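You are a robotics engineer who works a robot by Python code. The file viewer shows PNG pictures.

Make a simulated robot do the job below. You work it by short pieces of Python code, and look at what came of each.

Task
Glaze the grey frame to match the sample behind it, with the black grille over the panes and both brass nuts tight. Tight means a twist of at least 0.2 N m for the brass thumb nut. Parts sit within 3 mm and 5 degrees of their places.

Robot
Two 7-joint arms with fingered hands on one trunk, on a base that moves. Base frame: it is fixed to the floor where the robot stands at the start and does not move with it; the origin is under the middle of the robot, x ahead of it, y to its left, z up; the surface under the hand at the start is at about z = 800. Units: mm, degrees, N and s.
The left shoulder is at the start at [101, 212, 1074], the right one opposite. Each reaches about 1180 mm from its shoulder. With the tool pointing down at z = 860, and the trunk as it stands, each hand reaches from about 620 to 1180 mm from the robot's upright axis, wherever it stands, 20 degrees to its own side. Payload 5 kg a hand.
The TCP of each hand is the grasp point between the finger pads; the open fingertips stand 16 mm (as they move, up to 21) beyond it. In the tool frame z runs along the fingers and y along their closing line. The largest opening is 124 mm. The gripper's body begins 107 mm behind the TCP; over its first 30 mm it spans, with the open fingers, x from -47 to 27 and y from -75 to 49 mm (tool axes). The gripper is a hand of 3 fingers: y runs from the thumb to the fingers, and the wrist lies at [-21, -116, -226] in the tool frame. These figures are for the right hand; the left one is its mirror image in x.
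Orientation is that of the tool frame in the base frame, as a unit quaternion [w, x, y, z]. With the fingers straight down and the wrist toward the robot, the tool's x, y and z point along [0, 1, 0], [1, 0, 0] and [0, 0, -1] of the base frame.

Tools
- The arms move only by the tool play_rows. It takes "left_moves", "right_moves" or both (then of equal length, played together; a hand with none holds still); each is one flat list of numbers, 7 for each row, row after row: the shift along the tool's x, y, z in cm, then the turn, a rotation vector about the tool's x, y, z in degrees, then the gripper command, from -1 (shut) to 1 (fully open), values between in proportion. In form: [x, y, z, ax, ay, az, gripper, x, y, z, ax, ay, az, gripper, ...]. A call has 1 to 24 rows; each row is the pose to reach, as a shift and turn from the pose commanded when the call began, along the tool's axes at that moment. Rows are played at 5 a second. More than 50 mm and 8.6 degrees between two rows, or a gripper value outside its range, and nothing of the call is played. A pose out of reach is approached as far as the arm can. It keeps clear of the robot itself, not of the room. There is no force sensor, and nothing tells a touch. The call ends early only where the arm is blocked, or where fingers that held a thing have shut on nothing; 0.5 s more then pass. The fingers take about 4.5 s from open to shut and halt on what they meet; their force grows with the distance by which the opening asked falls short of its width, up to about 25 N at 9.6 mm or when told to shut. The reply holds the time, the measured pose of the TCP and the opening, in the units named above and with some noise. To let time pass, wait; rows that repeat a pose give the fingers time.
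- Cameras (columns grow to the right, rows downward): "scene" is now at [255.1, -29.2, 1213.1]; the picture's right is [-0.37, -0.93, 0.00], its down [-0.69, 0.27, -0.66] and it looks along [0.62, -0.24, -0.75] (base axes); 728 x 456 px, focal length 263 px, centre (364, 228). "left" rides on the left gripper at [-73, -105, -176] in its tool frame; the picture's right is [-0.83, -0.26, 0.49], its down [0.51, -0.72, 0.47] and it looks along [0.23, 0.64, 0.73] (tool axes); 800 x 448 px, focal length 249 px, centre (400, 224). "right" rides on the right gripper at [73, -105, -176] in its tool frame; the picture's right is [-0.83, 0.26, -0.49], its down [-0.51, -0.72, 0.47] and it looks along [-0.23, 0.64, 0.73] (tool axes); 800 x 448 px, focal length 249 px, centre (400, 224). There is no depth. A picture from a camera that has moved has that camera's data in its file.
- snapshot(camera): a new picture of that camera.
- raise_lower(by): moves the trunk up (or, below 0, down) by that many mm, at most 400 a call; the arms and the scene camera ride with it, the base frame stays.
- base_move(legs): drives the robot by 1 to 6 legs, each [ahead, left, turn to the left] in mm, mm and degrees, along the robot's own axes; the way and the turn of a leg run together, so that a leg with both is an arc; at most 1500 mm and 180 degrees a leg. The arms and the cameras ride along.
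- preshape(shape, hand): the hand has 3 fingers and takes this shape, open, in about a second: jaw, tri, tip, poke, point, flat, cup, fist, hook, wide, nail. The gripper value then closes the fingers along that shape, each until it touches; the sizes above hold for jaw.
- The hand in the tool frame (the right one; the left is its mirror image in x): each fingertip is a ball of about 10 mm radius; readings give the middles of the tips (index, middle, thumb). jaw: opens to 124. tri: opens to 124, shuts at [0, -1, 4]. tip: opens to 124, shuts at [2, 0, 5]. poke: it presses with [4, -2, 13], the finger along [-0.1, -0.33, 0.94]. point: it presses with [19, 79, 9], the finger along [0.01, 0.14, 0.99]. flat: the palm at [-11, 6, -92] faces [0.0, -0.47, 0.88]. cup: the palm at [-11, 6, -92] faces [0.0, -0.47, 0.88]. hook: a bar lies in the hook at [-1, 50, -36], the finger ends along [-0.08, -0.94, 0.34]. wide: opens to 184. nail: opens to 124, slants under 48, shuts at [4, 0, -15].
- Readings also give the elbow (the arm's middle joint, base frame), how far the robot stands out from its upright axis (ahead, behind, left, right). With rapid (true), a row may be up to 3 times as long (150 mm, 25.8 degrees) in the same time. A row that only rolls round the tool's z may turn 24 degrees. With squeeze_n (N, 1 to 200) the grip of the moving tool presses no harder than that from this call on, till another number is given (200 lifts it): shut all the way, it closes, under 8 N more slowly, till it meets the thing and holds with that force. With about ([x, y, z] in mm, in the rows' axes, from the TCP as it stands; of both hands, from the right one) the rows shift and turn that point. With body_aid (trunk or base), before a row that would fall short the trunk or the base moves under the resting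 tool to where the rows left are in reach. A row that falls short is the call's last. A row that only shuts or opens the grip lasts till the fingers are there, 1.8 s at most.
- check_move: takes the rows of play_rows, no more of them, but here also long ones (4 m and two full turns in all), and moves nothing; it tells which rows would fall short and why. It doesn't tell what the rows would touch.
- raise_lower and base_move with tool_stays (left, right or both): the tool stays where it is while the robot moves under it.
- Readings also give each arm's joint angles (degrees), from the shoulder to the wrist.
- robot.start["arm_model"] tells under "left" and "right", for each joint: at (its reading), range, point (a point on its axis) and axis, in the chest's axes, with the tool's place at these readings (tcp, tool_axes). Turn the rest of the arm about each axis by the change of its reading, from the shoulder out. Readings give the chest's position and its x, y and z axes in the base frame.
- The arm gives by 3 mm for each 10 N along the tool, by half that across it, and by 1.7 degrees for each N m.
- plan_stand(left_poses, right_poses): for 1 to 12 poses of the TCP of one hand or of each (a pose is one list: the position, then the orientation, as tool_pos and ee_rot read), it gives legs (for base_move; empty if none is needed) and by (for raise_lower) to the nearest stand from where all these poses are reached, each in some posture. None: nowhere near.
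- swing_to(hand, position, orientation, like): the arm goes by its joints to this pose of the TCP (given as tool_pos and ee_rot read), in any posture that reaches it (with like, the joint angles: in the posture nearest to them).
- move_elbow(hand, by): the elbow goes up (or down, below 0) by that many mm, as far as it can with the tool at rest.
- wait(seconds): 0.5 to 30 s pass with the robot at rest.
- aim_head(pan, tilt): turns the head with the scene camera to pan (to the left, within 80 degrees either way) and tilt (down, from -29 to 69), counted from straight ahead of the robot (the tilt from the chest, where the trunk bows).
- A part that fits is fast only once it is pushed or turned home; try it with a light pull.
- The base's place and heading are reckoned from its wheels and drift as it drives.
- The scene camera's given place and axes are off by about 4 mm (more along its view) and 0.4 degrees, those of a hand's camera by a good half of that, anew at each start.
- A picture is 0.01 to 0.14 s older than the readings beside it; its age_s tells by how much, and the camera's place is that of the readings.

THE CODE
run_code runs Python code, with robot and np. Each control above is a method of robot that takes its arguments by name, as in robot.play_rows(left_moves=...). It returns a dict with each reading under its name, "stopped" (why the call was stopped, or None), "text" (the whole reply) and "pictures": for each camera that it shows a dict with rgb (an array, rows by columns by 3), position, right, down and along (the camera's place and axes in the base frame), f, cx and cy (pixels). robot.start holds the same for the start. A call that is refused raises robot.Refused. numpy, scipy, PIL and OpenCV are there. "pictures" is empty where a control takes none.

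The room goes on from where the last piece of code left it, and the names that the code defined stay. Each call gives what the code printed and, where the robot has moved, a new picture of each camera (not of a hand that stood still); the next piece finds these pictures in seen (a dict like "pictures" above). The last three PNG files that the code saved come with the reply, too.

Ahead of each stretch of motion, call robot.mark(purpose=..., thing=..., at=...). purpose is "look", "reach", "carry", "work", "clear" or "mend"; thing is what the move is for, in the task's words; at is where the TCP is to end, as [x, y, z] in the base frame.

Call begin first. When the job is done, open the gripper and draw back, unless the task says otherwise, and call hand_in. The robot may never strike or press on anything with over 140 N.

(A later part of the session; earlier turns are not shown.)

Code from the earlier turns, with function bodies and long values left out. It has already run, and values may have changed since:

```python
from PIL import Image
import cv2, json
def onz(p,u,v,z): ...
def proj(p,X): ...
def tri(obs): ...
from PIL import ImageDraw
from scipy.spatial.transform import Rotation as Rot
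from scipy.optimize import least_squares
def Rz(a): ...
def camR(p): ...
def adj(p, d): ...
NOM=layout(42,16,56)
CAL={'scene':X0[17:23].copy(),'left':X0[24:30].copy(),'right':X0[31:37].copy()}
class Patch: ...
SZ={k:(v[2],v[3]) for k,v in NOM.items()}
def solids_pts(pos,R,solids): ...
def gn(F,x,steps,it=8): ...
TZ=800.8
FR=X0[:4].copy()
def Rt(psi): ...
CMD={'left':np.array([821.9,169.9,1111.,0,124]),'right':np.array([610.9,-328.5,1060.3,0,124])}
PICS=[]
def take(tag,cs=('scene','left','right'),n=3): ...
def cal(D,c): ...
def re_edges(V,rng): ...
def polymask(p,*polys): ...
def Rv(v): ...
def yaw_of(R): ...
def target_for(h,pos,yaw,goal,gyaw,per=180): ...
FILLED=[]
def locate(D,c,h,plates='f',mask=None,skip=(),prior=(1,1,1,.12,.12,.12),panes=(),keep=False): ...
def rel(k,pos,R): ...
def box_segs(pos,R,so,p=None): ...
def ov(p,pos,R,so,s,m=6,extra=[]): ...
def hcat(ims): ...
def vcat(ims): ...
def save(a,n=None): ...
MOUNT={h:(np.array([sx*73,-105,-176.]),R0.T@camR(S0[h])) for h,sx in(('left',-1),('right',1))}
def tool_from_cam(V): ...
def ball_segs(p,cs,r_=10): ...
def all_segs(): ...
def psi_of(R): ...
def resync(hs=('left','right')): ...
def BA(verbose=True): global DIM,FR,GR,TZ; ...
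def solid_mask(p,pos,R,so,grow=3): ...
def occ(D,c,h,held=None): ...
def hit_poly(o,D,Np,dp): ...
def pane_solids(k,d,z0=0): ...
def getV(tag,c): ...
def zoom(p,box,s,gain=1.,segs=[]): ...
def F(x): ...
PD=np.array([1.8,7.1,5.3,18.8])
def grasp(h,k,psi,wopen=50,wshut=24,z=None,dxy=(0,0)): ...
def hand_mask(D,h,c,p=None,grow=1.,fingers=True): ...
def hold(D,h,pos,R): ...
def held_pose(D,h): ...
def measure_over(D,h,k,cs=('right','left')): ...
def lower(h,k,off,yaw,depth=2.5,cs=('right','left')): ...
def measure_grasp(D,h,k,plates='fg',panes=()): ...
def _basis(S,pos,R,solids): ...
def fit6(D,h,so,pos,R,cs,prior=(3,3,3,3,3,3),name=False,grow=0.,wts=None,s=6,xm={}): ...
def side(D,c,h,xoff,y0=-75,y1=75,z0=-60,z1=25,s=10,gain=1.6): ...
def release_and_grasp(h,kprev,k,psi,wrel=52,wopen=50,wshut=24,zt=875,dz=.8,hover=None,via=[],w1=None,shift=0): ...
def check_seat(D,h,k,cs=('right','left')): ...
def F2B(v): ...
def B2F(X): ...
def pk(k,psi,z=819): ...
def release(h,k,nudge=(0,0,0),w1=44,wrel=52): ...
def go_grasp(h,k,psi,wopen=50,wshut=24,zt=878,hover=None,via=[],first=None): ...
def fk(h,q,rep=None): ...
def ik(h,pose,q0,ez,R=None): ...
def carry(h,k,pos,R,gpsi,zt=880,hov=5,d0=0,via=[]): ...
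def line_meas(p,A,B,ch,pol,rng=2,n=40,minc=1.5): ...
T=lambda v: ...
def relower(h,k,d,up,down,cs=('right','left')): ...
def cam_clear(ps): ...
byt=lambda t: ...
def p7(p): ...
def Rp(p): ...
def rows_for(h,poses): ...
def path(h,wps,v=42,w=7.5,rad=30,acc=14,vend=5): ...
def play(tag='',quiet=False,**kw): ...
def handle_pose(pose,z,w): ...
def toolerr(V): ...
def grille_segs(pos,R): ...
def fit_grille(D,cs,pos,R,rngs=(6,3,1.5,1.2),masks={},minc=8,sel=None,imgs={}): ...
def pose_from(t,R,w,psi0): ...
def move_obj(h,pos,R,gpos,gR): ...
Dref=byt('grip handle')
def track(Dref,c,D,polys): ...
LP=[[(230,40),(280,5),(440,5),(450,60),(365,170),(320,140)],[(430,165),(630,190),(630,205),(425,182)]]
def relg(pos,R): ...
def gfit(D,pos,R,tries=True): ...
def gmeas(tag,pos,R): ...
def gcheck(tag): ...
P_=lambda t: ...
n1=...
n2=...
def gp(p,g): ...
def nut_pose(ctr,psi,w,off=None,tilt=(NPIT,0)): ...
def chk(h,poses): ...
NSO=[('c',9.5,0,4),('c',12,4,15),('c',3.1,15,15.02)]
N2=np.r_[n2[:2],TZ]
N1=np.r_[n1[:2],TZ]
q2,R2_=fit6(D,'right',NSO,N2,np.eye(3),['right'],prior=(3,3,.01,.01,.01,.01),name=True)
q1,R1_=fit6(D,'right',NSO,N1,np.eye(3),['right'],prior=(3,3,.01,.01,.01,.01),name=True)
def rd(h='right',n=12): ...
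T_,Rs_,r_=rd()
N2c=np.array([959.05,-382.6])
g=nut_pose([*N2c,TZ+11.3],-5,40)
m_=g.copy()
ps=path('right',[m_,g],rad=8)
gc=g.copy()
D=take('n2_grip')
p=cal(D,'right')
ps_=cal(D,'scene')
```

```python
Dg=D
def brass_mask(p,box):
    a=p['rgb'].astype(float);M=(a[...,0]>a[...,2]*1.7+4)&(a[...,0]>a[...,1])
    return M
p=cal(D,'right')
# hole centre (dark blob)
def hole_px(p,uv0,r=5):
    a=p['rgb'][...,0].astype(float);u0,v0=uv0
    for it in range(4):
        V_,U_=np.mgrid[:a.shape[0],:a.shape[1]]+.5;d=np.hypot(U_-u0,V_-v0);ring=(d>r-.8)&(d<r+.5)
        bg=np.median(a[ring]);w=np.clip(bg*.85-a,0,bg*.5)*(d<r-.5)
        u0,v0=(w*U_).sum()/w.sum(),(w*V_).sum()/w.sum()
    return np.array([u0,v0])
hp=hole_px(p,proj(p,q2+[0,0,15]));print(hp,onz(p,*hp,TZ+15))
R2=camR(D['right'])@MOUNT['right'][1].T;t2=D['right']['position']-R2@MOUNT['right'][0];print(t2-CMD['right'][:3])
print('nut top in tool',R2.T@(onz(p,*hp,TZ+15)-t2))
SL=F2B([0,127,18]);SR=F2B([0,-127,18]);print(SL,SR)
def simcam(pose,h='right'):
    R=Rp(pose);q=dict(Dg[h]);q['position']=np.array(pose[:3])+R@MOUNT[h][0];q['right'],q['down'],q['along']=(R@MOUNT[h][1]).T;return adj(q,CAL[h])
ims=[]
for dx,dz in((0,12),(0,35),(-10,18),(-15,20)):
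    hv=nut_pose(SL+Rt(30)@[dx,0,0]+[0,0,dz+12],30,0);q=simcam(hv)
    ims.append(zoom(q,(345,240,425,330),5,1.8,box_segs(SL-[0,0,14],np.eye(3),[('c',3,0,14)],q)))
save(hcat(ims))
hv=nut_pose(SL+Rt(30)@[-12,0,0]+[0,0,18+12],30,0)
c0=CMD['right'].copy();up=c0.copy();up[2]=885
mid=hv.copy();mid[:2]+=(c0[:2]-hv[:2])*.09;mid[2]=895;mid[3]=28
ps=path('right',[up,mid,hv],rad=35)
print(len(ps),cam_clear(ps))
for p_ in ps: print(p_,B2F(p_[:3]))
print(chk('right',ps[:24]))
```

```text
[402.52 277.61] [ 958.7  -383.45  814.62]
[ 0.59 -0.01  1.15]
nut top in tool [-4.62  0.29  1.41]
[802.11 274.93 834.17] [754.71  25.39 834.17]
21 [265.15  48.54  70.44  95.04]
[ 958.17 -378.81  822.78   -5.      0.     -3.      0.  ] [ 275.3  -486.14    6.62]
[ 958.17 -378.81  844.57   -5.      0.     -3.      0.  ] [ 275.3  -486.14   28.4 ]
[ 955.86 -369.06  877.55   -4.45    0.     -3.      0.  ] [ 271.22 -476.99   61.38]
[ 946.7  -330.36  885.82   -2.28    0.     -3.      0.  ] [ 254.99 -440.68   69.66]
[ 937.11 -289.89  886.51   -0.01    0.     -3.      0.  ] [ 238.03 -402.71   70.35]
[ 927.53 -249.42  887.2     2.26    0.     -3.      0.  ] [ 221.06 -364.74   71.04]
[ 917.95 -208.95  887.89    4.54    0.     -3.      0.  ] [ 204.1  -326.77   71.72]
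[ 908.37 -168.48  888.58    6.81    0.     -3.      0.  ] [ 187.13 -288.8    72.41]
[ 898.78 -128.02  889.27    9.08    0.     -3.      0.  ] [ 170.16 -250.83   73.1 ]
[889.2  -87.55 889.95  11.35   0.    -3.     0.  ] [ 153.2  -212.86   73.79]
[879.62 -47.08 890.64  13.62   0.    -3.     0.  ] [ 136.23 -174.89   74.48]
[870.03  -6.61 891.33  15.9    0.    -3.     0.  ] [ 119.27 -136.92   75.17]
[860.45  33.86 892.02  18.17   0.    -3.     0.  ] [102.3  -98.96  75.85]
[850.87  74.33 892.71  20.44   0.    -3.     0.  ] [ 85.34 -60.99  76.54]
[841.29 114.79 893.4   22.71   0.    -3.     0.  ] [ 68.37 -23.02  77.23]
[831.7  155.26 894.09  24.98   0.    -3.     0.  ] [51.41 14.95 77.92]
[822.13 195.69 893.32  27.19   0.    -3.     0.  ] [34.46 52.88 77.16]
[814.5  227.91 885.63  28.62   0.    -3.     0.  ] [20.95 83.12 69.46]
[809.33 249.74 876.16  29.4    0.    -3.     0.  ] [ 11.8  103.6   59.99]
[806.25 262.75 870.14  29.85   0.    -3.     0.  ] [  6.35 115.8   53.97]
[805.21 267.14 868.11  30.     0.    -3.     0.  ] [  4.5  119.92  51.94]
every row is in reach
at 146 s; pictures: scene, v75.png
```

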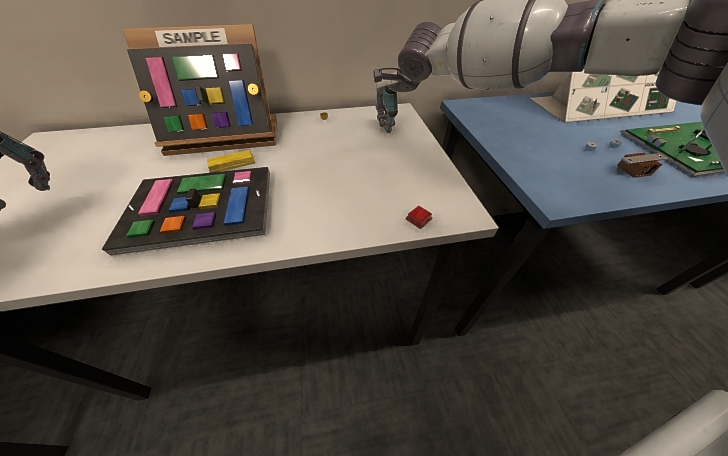

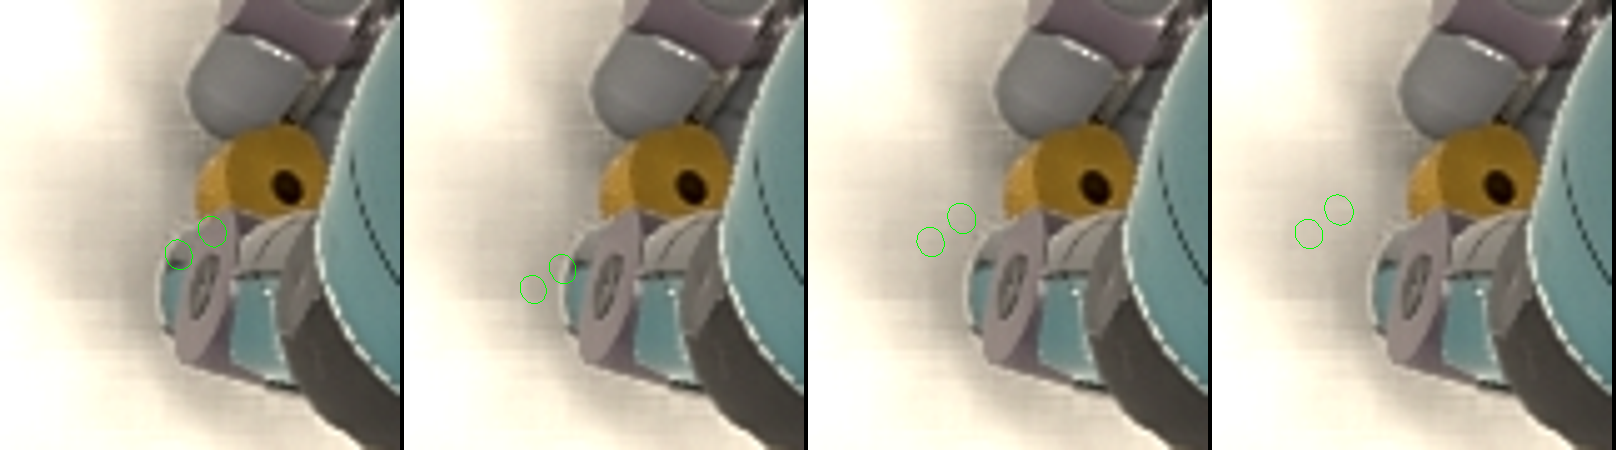

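```python
robot.mark(purpose='carry',thing='brass nut',at=[float(v) for v in nut_pose(SL+[0,0,12],30,0)[:3]])
play('n2_over',right=ps)
D=take('n2_over',n=4)
c=CMD['right'];NT=np.array([-4.5,.3,1.4])
def nut_bot(c): return c[:3]+Rp(c)@NT-[0,0,15]
STUD=[('c',3,0,14)]
pr=cal(D,'right');pl=cal(D,'left')
save(hcat([ov(gp(pr,1.6),nut_bot(c),np.eye(3),NSO,8,36,box_segs(SL-[0,0,14],np.eye(3),STUD,pr)),ov(gp(pl,1.6),nut_bot(c),np.eye(3),NSO,8,36,box_segs(SL-[0,0,14],np.eye(3),STUD,pl))]))
print(hole_px(pr,hp))
```

```text
54 n2_over right t 150.0 cmd [805.21 267.14 868.11  30.     0.    -3.     0.  ] err [ 0.59  1.86 -0.01] [-0.2   0.26 -0.  ] w 15.7 [[8.9, 14.3, 4.6], [-15.2, 17.0, 3.4], [0.4, -20.2, 2.6]] [142.4, 5.4, -107.8, 85.9, -108.8, 51.4, -117.3]
[402.91 277.6 ]
at 150 s; pictures: scene, right, v76.png
```

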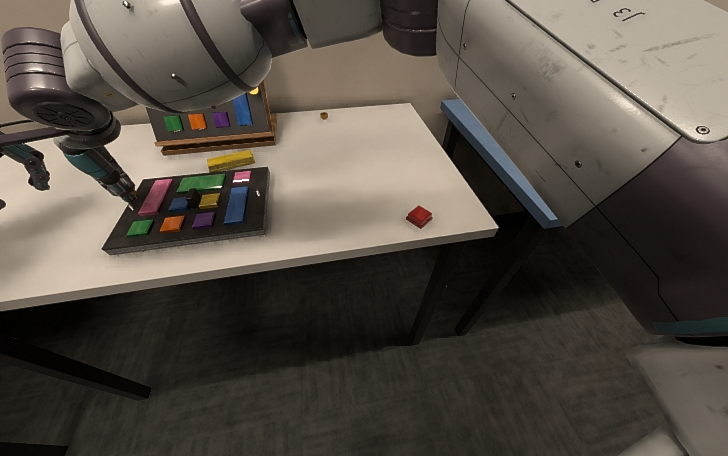

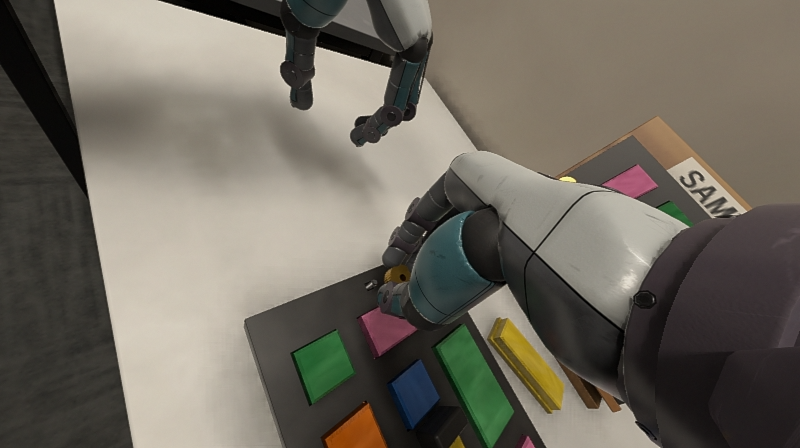

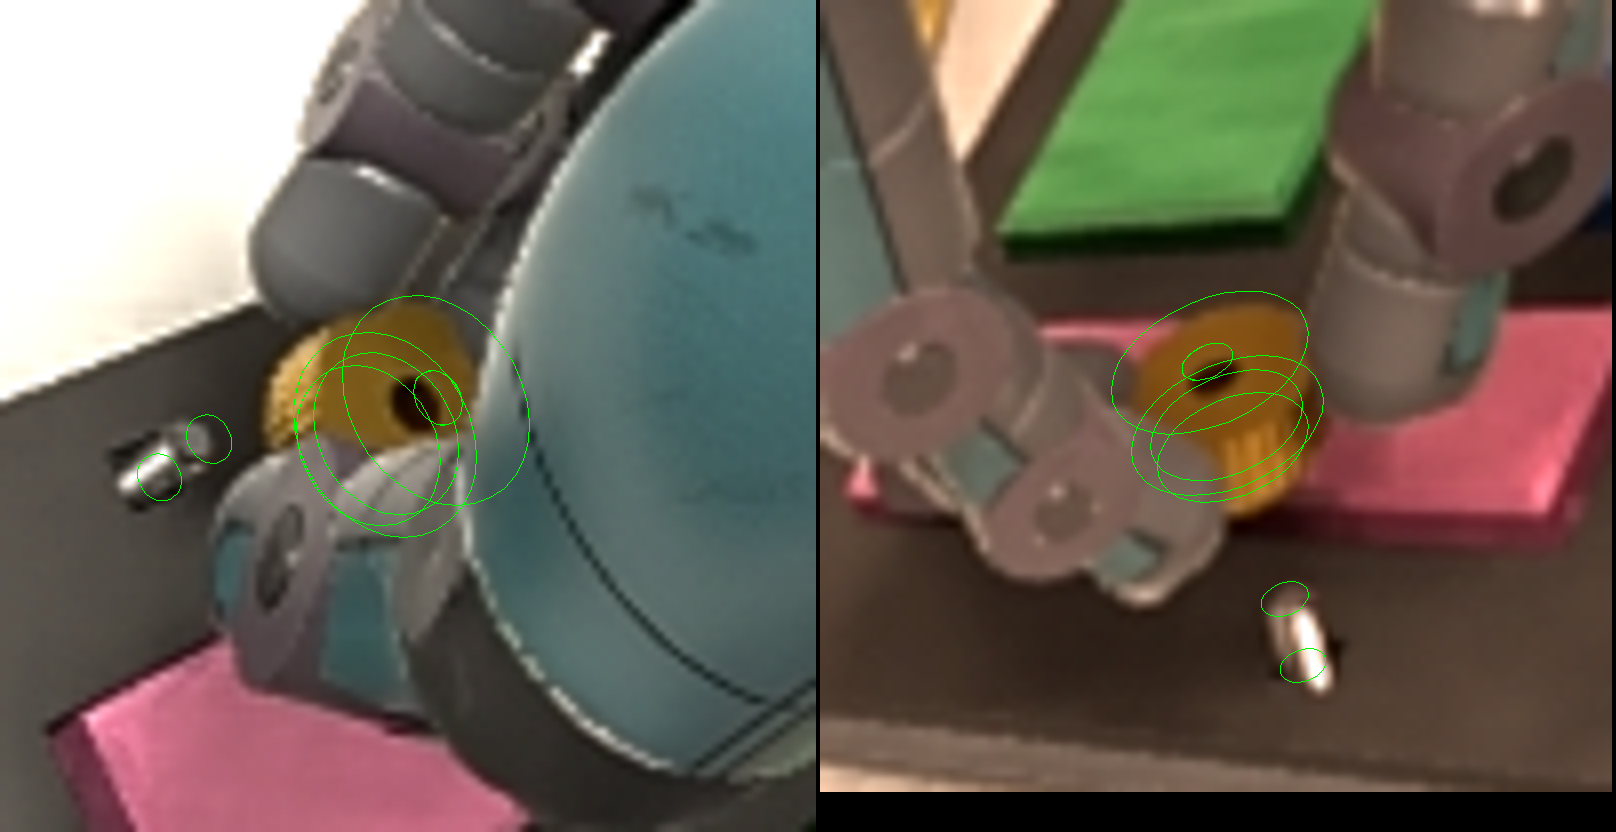

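```python
track(Dref,'left',D,LP)
pl=D['left_fit']
def cmdcam(D,h='right'):
    q=simcam(D['cmd'][h],h);q['rgb']=D[h]['rgb'];p=cal(D,h)
    # orientation from the reading, place from the command
    R=camR(D[h])@MOUNT[h][1].T;q0=dict(D[h]);q0['position']=D['cmd'][h][:3]+R@MOUNT[h][0];return adj(q0,CAL[h])
pr=cmdcam(D)
def zg(p,cu,cv,r,s,gain,segs=[]):
    u0,v0=int(cu-r),int(cv-r);a=zoom(p,(u0,v0,u0+2*r,v0+2*r),s,gain,segs);im=Image.fromarray(a);d=ImageDraw.Draw(im)
    st=2 if r<=12 else 5 if r<=30 else 10
    for u in range(u0,u0+2*r):
        if u%st==0: d.line([((u-u0)*s,0),((u-u0)*s,6)],fill=(255,255,0));d.text(((u-u0)*s+2,6),str(u),fill=(255,255,0))
    for v in range(v0,v0+2*r):
        if v%st==0: d.line([(0,(v-v0)*s),(6,(v-v0)*s)],fill=(255,255,0));d.text((8,(v-v0)*s-5),str(v),fill=(255,255,0))
    return np.array(im)
ims=[]
for p in(pr,pl):
    uv=proj(p,SL);print(uv);ims.append(zg(p,*proj(p,SL-[0,0,7]),12,30,1.8,box_segs(SL-[0,0,14],np.eye(3),STUD,p)))
save(hcat(ims))
ims=[]
for p in(pr,pl):
    uv=proj(p,nut_bot(c)+[0,0,15]);print(uv);ims.append(zg(p,*proj(p,nut_bot(c)+[0,0,8]),20,20,1.8,box_segs(nut_bot(c),np.eye(3),NSO,p)))
save(hcat(ims))
```

```text
track left 66 [-0.01 -0.07] [ 0.12 -0.01  0.05 -0.01 -0.02  0.01] 0.043
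[374.06 282.64]
[506.94 156.17]
[402.43 277.54]
[497.34 126.51]
at 150 s; pictures: v77.png, v78.png
```

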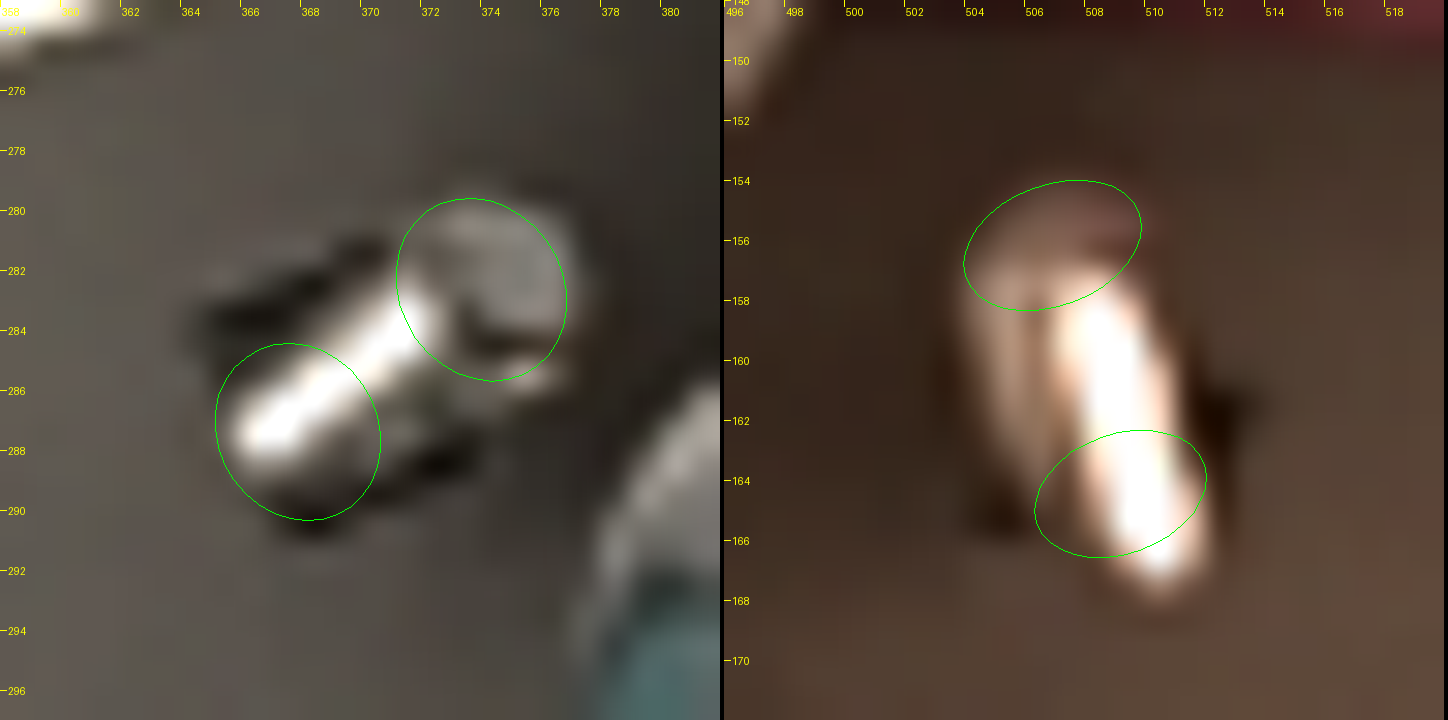

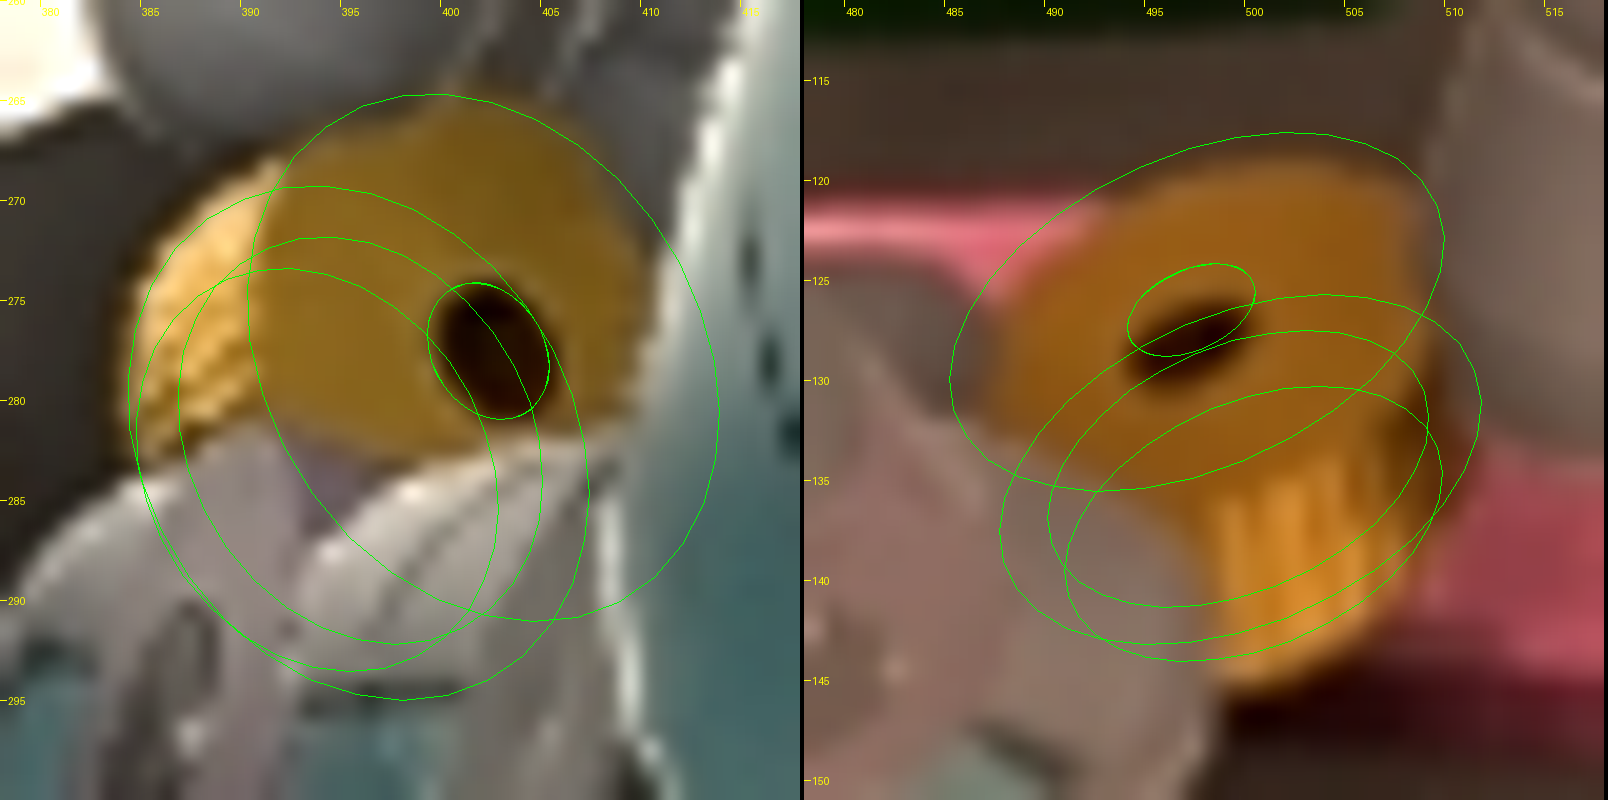

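```python
def pin(p,X,uv):
    # shift the camera sideways so that X falls on uv
    q=dict(p);w=(X-p['position'])@p['along'];d=(proj(p,X)-np.array(uv))*w/p['f'];q['position']=p['position']+d[0]*p['right']+d[1]*p['down'];return q
pr2=pin(pr,SL,(374.3,282.55));pl2=pin(pl,SL,(506.95,156.1))
hr=hole_px(pr,hp);hl=hole_px(pl,(497.5,128.2));print(hr,hl)
X,e=tri([(pr2,hr),(pl2,hl)]);print(X,e,X-(nut_bot(c)+[0,0,15]))
for z in(X[2]-1,X[2],X[2]+1,X[2]+2): print(z,onz(pr2,*hr,z),onz(pl2,*hl,z))
print(pr2['position']-X,pl2['position']-X)
Mr=~polymask(pr,[(381,266),(388,268.5),(392,268),(399,266.5),(402,266),(407,267),(409,273),(408.5,281),(398,282),(390,280.5),(383,283),(380,281)])
Ml=~polymask(pl,[(488,117),(507,115),(508,124),(508.5,133),(513,135),(513,141),(503,148),(499.5,147),(499,139),(494,133.5),(488,130)])
pas=[Patch(p,solids_pts(X-[0,0,15],np.eye(3),NSO),ss=4,m=5,mask=M,blur=b) for p,M,b in((pr2,Mr,.5),(pl2,Ml,.9))]
def F(x):
    R=Rv([x[3],x[4],0]);pos=X+x[:3]-R@[0,0,15]
    return np.concatenate([pa.res(pos,R,NSO) for pa in pas])
x,e=gn(F,np.zeros(5),[.3,.3,.3,1,1],15);print(x,e)
R=Rv([x[3],x[4],0]);pos=X+x[:3]-R@[0,0,15]
save(hcat([zg(p,*proj(p,pos+[0,0,8]),20,20,1.8,box_segs(pos,R,NSO,p)) for p in(pr2,pl2)]))
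save(hcat([zg(p,*proj(p,pos+[0,0,8]),20,20,1.8,box_segs(X-[0,0,15],np.eye(3),NSO,p)) for p in(pr2,pl2)]))
```

```text
[402.91 277.6 ] [497.3 128.3]
[808.78 263.27 864.66] [array([-0.63,  0.25]), array([-0.49, -0.31])] [ 0.99 -0.16 -2.07]
863.6596515781251 [810.3  263.04 863.66] [808.59 262.74 863.66]
864.6596515781251 [809.51 263.09 864.66] [808.18 263.83 864.66]
865.6596515781251 [808.72 263.15 865.66] [807.77 264.92 865.66]
866.6596515781251 [807.94 263.2  866.66] [807.35 266.   866.66]
[-138.57    9.14  176.84] [-79.37 207.77 190.54]
[0.07 0.21 0.09 2.48 1.05] 3.81696037180946
at 150 s; pictures: v79.png, v80.png
```

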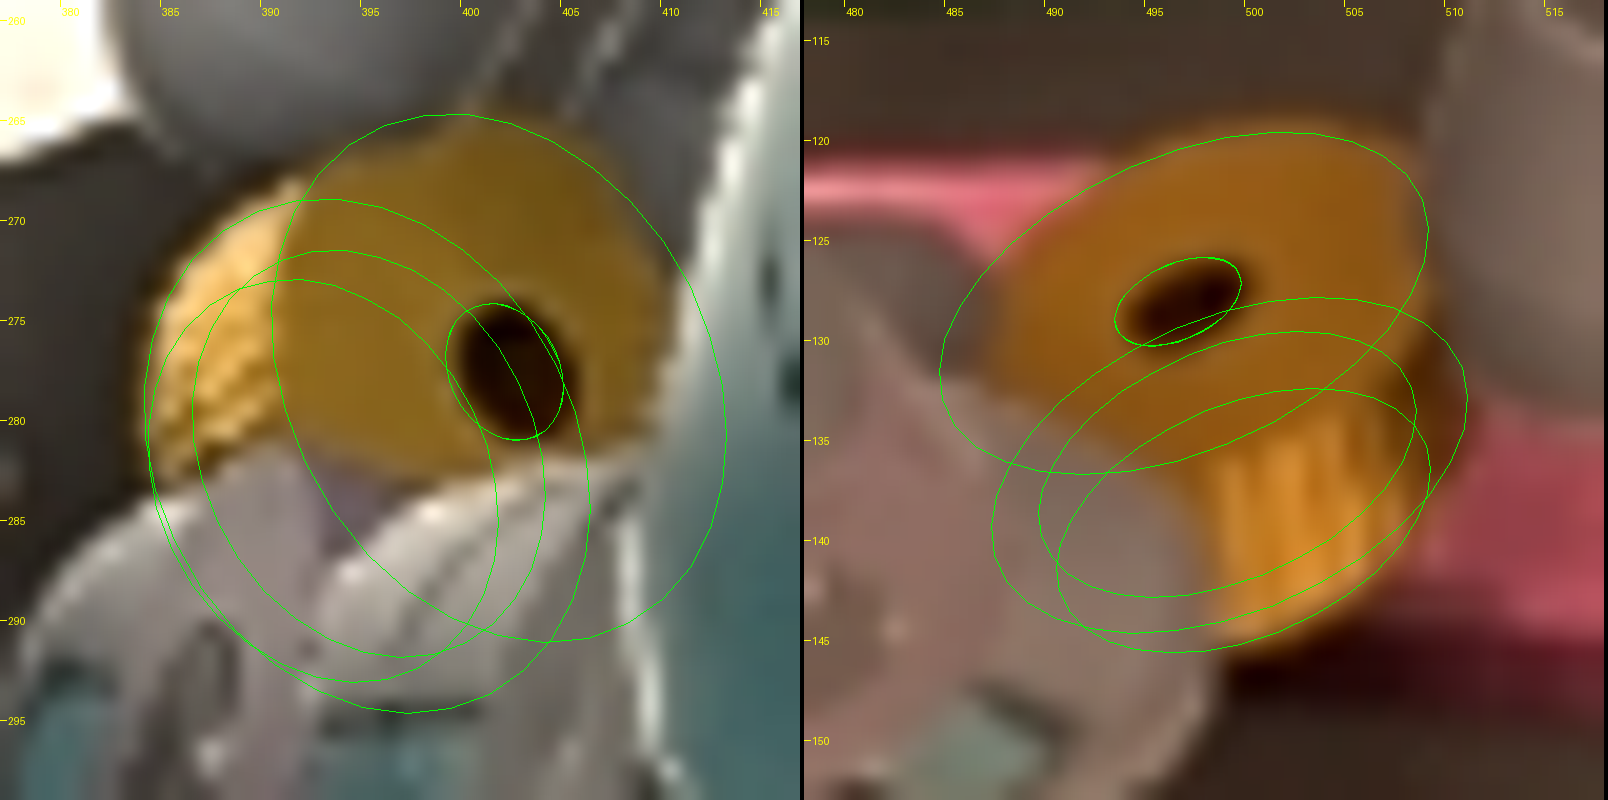

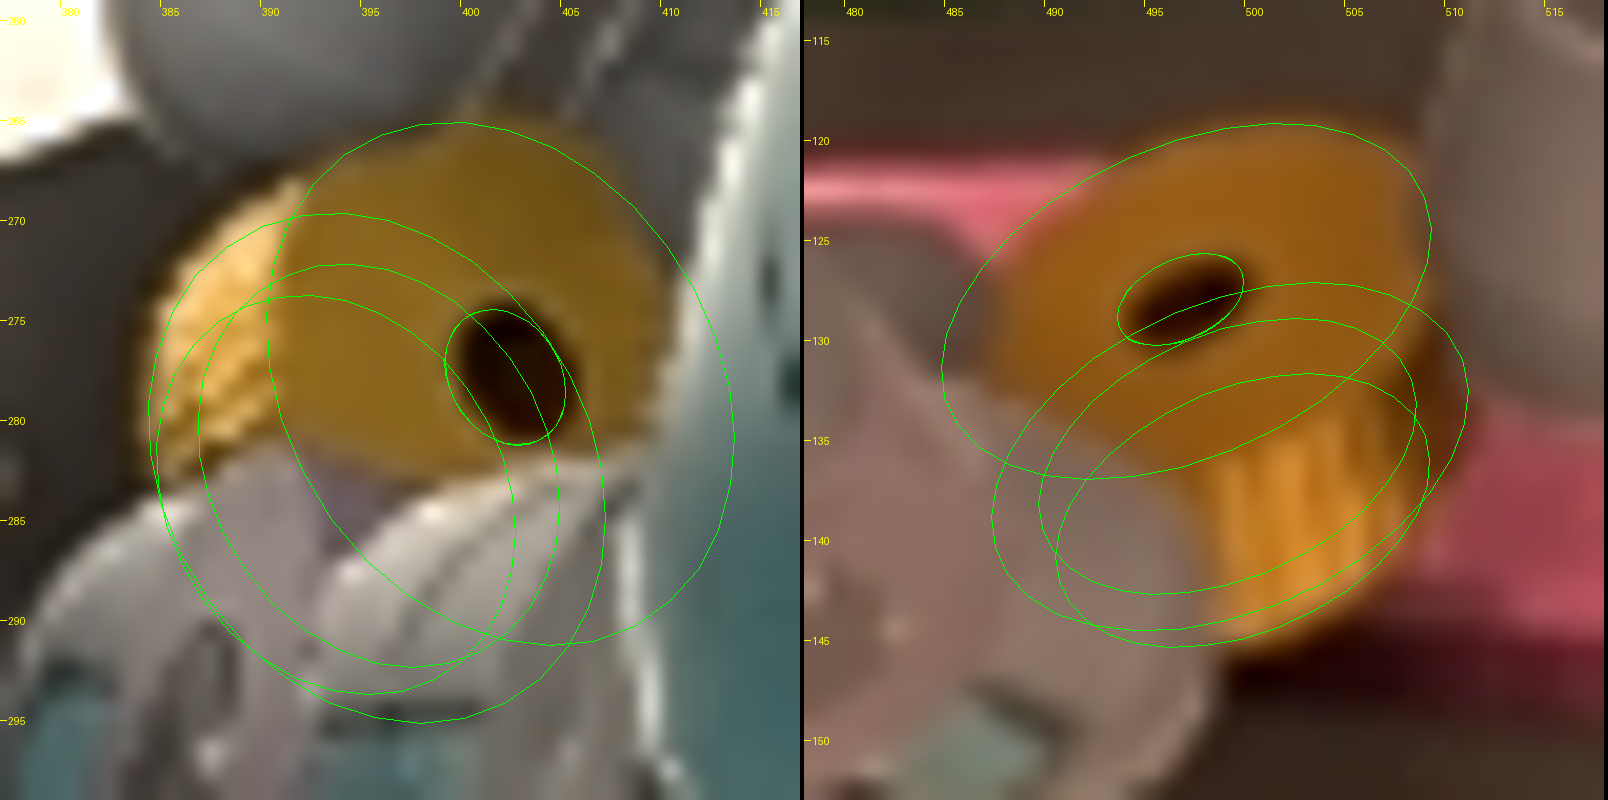

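```python
Dov=D;Dov['right_fit']=pr2;Dov['left_fit']=pl2
NB=np.array([808.55,263.8,849.9]);c=CMD['right'].copy()
NBt=Rp(c).T@(NB-c[:3]);print(NBt)
def at_stud(S,zb,psi,w=0,tilt=(-3,0),dxy=(0,0)):
    # TCP pose that has the nut's bottom zb above the frame top
    return nut_pose([S[0]+dxy[0],S[1]+dxy[1],FR[2]+zb],psi,w,NBt,tilt)
ps=path('right',[at_stud(SL,25,30),at_stud(SL,19.5,30)],rad=5,v=10,vend=3)
play('n2_tip',right=ps)
def nlook(tag,zb,S=SL,n=4):
    D=take(tag,n=n);track(Dov,'left',D,LP);pl=D['left_fit'];pr=cmdcam(D);B=np.r_[S[:2],FR[2]+zb]
    save(hcat([zg(p,*proj(p,B+[0,0,4]),28,15,1.8,box_segs(B,np.eye(3),NSO[1:],p)+box_segs(S-[0,0,14],np.eye(3),[('c',3,0,.01)],p)) for p in(pr,pl)]))
    return D,pr,pl
D,pr,pl=nlook('n2_tip',19.5)
hl=hole_px(pl,proj(pl,SL+[0,0,16.5]));print(hl,proj(pl,SL+[0,0,16.5]),onz(pl,*hl,SL[2]+16.5)-SL,hole_px(pr,hp))
```

```text
[-4.56  0.27 18.25]
55 n2_tip right t 150.9 cmd [798.77 278.27 853.87  30.     0.    -3.     0.  ] err [0.73 0.03 1.73] [-0.05  0.3   0.  ] w 15.7 [[8.9, 14.3, 4.6], [-15.2, 17.0, 3.4], [0.4, -20.2, 2.6]] [141.6, 4.3, -108.1, 85.7, -110.3, 51.4, -115.6]
track left 66 [-0.05  0.03] [-0.14 -0.03  0.1   0.01  0.02 -0.  ] 0.025
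[503.42 144.71] [504.12 145.54] [ 0.92 -1.27 16.5 ] [402.92 277.61]
at 151 s; pictures: scene, right, v81.png
```

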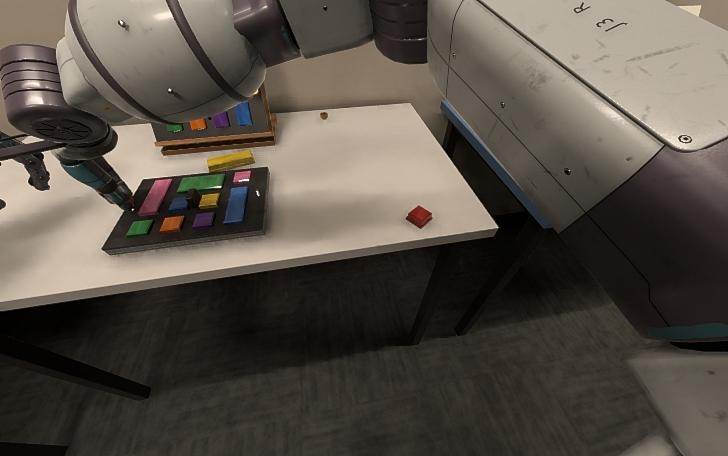

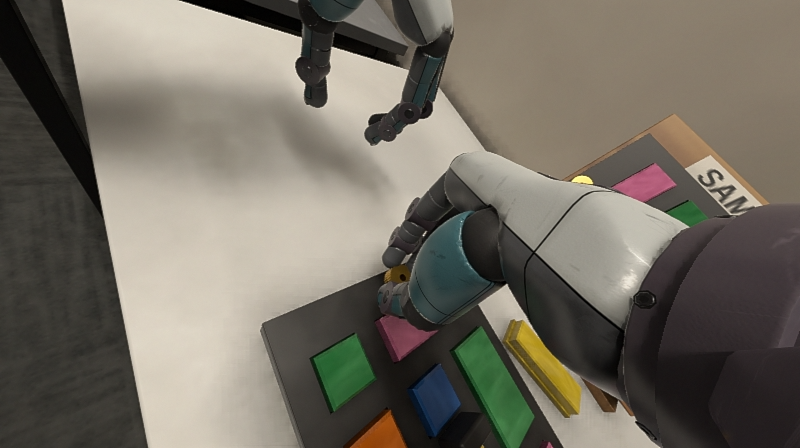

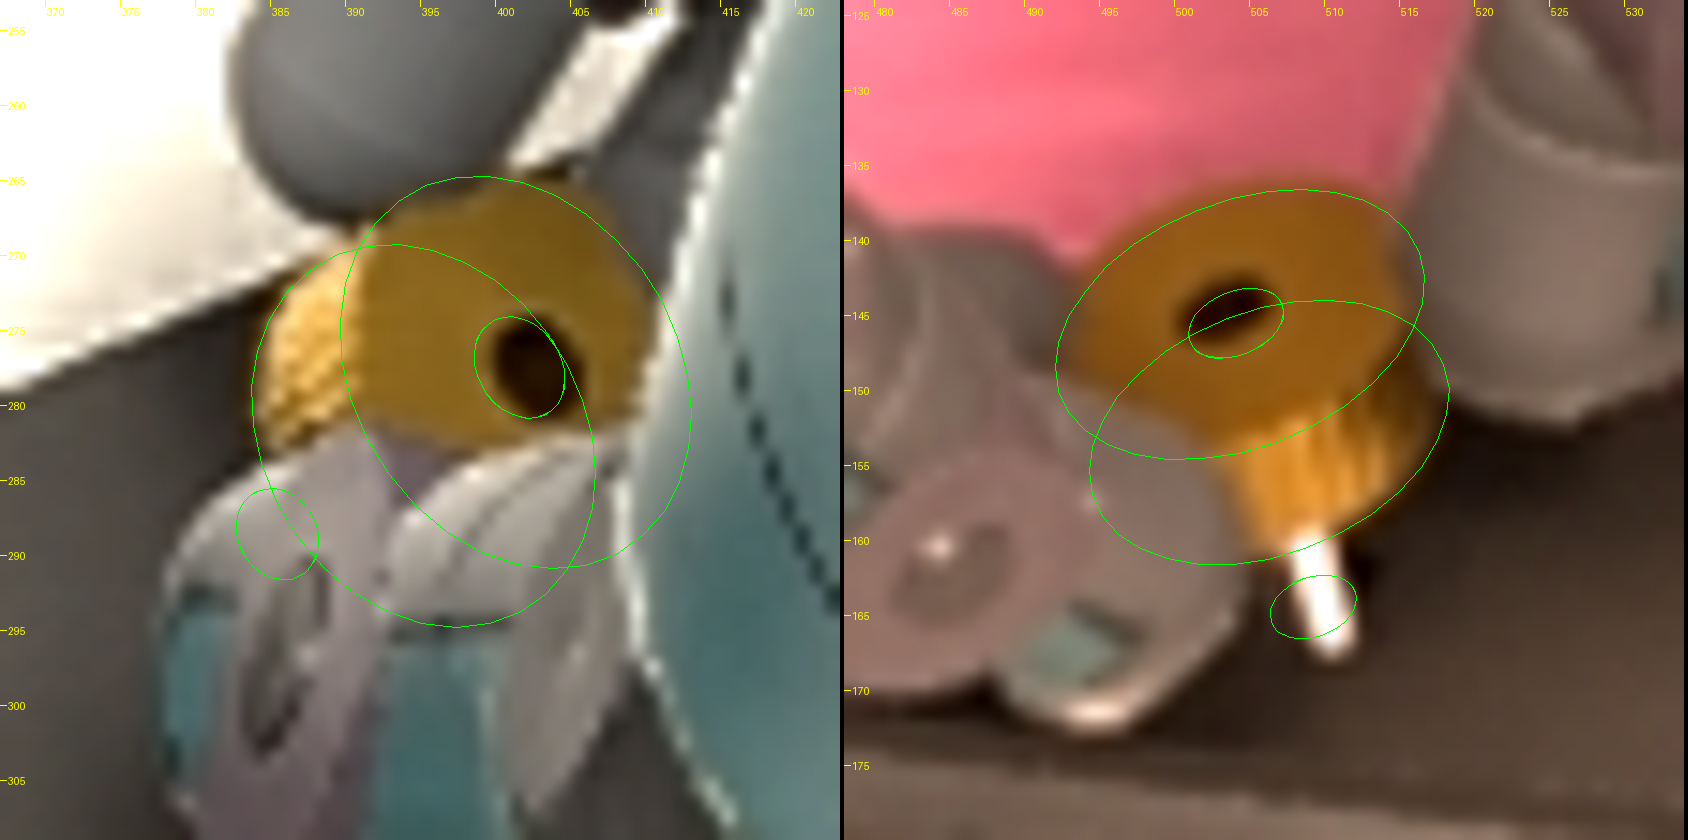

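```python
def fcorners():
    P=[]
    for k in FILLED:
        lx,ly=(np.array(SZ[k])-PD[1])/2-.5
        P+=[F2B([NOM[k][0]+a*lx,NOM[k][1]+b*ly,13]) for a in(-1,1) for b in(-1,1)]
    G=[s[0] for s in grille_segs(F2B([0,0,4.1]),Rz(FR[3]))[:4]]
    return np.array(P),np.array(G)
FC=fcorners();print([B2F(g) for g in FC[1]])
def warp_to(pa,pb,z):
    H,W=pb['rgb'].shape[:2];V_,U_=np.mgrid[:H,:W]+.5
    d=pb['along']+((U_-pb['cx'])/pb['f'])[...,None]*pb['right']+((V_-pb['cy'])/pb['f'])[...,None]*pb['down']
    X=pb['position']+d*((z-pb['position'][2])/np.minimum(d[...,2],-.05))[...,None];uv=proj(pa,X)-.5
    return cv2.remap(pa['rgb'],uv[...,0].astype(np.float32),uv[...,1].astype(np.float32),cv2.INTER_CUBIC)
def vis(p,X,M,m=8):
    uv=proj(p,X);H,W=M.shape;ok=(uv[:,0]>m)&(uv[:,0]<W-m)&(uv[:,1]>m)&(uv[:,1]<H-m)&((X-p['position'])@p['along']>0)
    ok&=~M[np.clip(uv[:,1],0,H-1).astype(int),np.clip(uv[:,0],0,W-1).astype(int)];return ok
def rtrack(Da,D,c='right',quiet=False):
    pa=Da[c+'_fit'];p0=cmdcam(D,c);x=np.zeros(6)
    Ms=[cv2.dilate(hand_mask(d,c,c,grow=2).astype(np.uint8),np.ones((13,13),np.uint8))>0 for d in(Da,D)]
    def nrm(a):
        g=np.log(a.astype(np.float32).max(2)+25);return np.clip((g-cv2.GaussianBlur(g,(0,0),4))*120+128,0,255).astype(np.uint8)
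    for it in range(2):
        pb=adj(p0,x);Xs=[];Vs=[]
        for X in FC:
            X=X[vis(pa,X,Ms[0])&vis(pb,X,Ms[1])]
            if not len(X): continue
            u=(proj(pb,X)-.5).astype(np.float32)[:,None]
            v,st,er=cv2.calcOpticalFlowPyrLK(nrm(warp_to(pa,pb,X[0,2])),nrm(pb['rgb']),u,None,winSize=(13,13),maxLevel=1-it,criteria=(3,50,.001));ok=st[:,0]>0
            Xs+=list(X[ok]);Vs+=list(v[ok,0]+.5)
        Xs=np.array(Xs);Vs=np.array(Vs)
        so=least_squares(lambda d:np.r_[(lambda e:np.sign(e)*np.sqrt(np.log1p(e*e)))((proj(adj(p0,d),Xs)-Vs).ravel()/.15),d/[1.5,1.5,1.5,.12,.12,.12]],least_squares(lambda d:np.r_[(proj(adj(p0,d),Xs)-Vs).ravel()/.3,d/[1.5,1.5,1.5,.12,.12,.12]],x,loss='soft_l1').x);x=so.x
    q=adj(p0,x);D[c+'_fit']=q
    if not quiet: print('rtrack',len(Xs),x,np.median(np.abs(proj(q,Xs)-Vs)).round(2))
    return q
pr=rtrack(Dov,D)
Xc=camR(pr2).T@(np.array([808.7,263.45,864.9])-pr2['position']);print('by right cam',pr['position']+camR(pr)@Xc-SL)
X,e=tri([(pr,hole_px(pr,hp)),(pl,hl)]);print('tri',X-SL,e)
```

```text
[array([104. , 142. ,   4.1]), array([ 104. , -142. ,    4.1]), array([-104. , -142. ,    4.1]), array([-104. ,  142. ,    4.1])]
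rtrack 13 [ 1.   -0.25  0.13  0.04 -0.01 -0.04] 0.14
by right cam [ 1.21 -0.68 17.27]
tri [ 1.07 -0.83 17.44] [array([-0.56,  0.17]), array([-0.4 , -0.29])]
at 151 s; pictures: none, as the robot has not moved
```

```python
c=CMD['right'].copy();NB=SL+[1.0,-.5,2.35];NBt=Rp(c).T@(NB-c[:3]);print(NBt)
play('n2_on',right=[at_stud(SL,19.2,30),at_stud(SL,17.3,30),at_stud(SL,15.5,30)])
def nmeas(tag,zb):
    D,pr,pl=nlook(tag,zb);pr=rtrack(Dov,D)
    print('by right cam',pr['position']+camR(pr)@Xc-SL+[0,0,3])
    hr=hole_px(pr,hp);hl=hole_px(pl,proj(pl,SL+[0,0,zb-3]))
    X,e=tri([(pr,hr),(pl,hl)]);print('tri (z = nut bottom over frame)',X-SL+[0,0,3],hr,hl,e);return D
D=nmeas('n2_on',15.5)
```

```text
[-5.5   0.93 17.43]
56 n2_on right t 151.8 cmd [797.77 278.77 849.02  30.     0.    -3.     0.  ] err [1.93 0.33 1.28] [-0.05  0.3   0.  ] w 15.7 [[8.9, 14.3, 4.6], [-15.2, 17.0, 3.4], [0.4, -20.2, 2.6]] [141.3, 4.2, -108.3, 85.7, -110.8, 51.2, -115.2]
track left 66 [-0.06  0.13] [-0.07  0.04  0.01  0.03  0.02 -0.01] 0.041999999999999996
rtrack 13 [ 2.05 -0.26  0.58  0.01 -0.06 -0.02] 0.08
by right cam [ 0.99 -0.7  15.49]
tri (z = nut bottom over frame) [ 0.87 -0.86 15.61] [402.91 277.64] [504.38 147.94] [array([-0.56,  0.16]), array([-0.4, -0.3])]
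at 152 s; pictures: scene, right, v82.png
```

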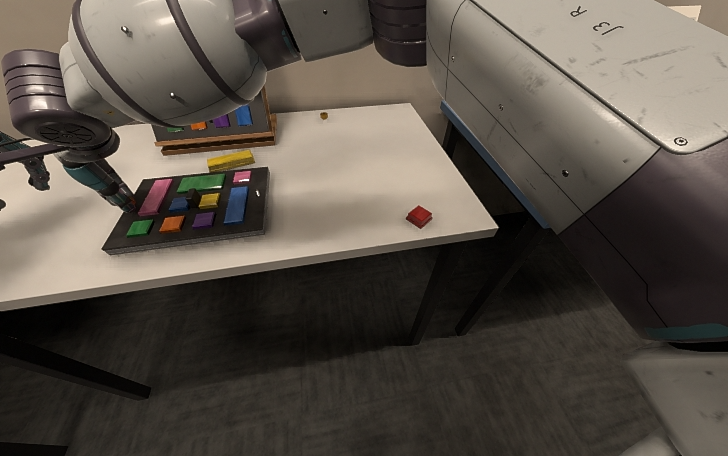

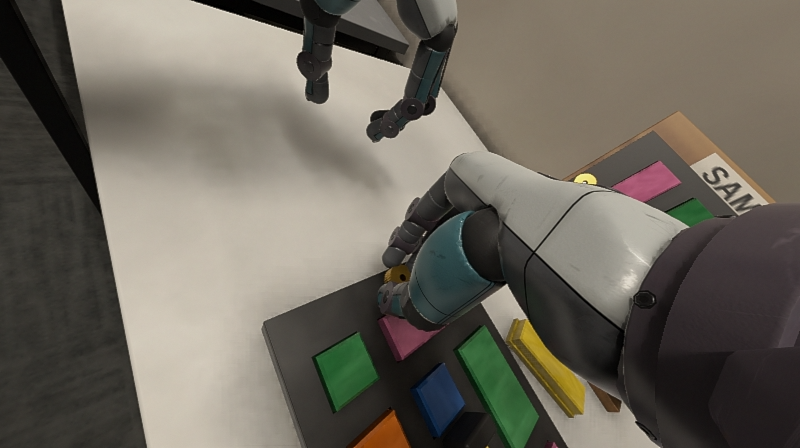

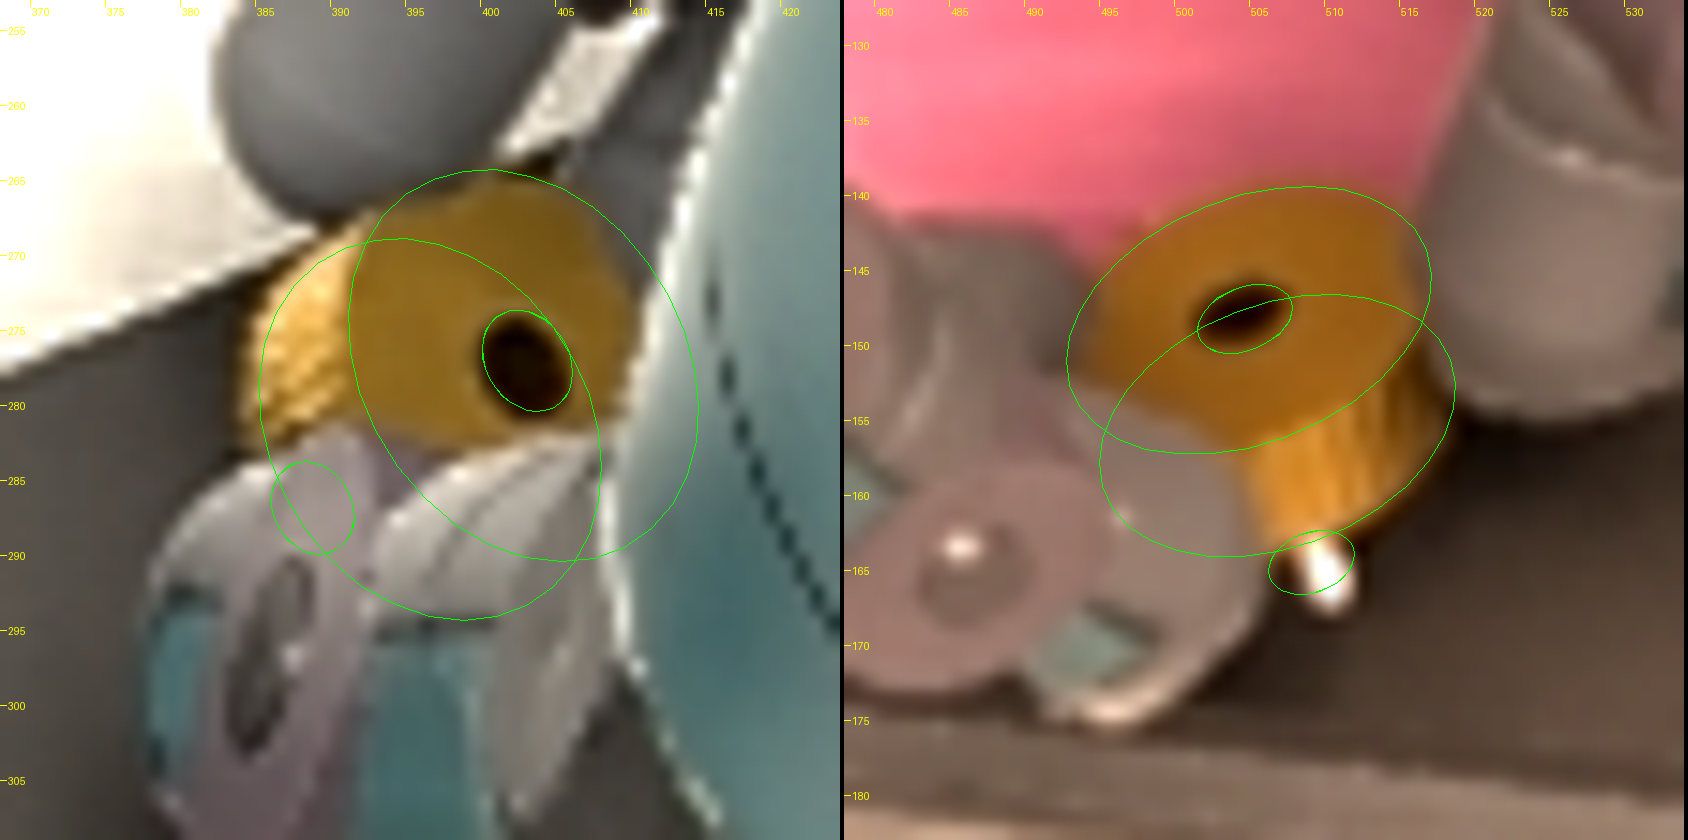

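```python
c=CMD['right'].copy();NB=SL+[.55,-.45,-2.5];NBt=Rp(c).T@(NB-c[:3]);print(NBt)
play('n2_on2',right=[at_stud(SL,14,30),at_stud(SL,12.5,30)])
D=nmeas('n2_on2',12.5)
```

```text
[-6.16  1.18 17.44]
57 n2_on2 right t 152.5 cmd [797.22 279.22 846.02  30.     0.    -3.     0.  ] err [0.48 0.28 1.48] [-0.05  0.3   0.  ] w 15.7 [[8.9, 14.3, 4.6], [-15.2, 17.0, 3.4], [0.4, -20.2, 2.6]] [141.2, 4.2, -108.4, 85.9, -111.1, 51.1, -114.9]
track left 66 [-0.05  0.07] [-0.13 -0.03  0.12  0.02  0.03 -0.01] 0.034999999999999996
rtrack 12 [ 1.66 -0.35  0.19  0.01  0.01  0.  ] 0.13
by right cam [ 0.11 -0.13 12.72]
tri (z = nut bottom over frame) [ 0.08 -0.33 12.95] [402.96 277.61] [505.58 149.93] [array([-0.47,  0.13]), array([-0.33, -0.25])]
at 153 s; pictures: scene, v83.png
```

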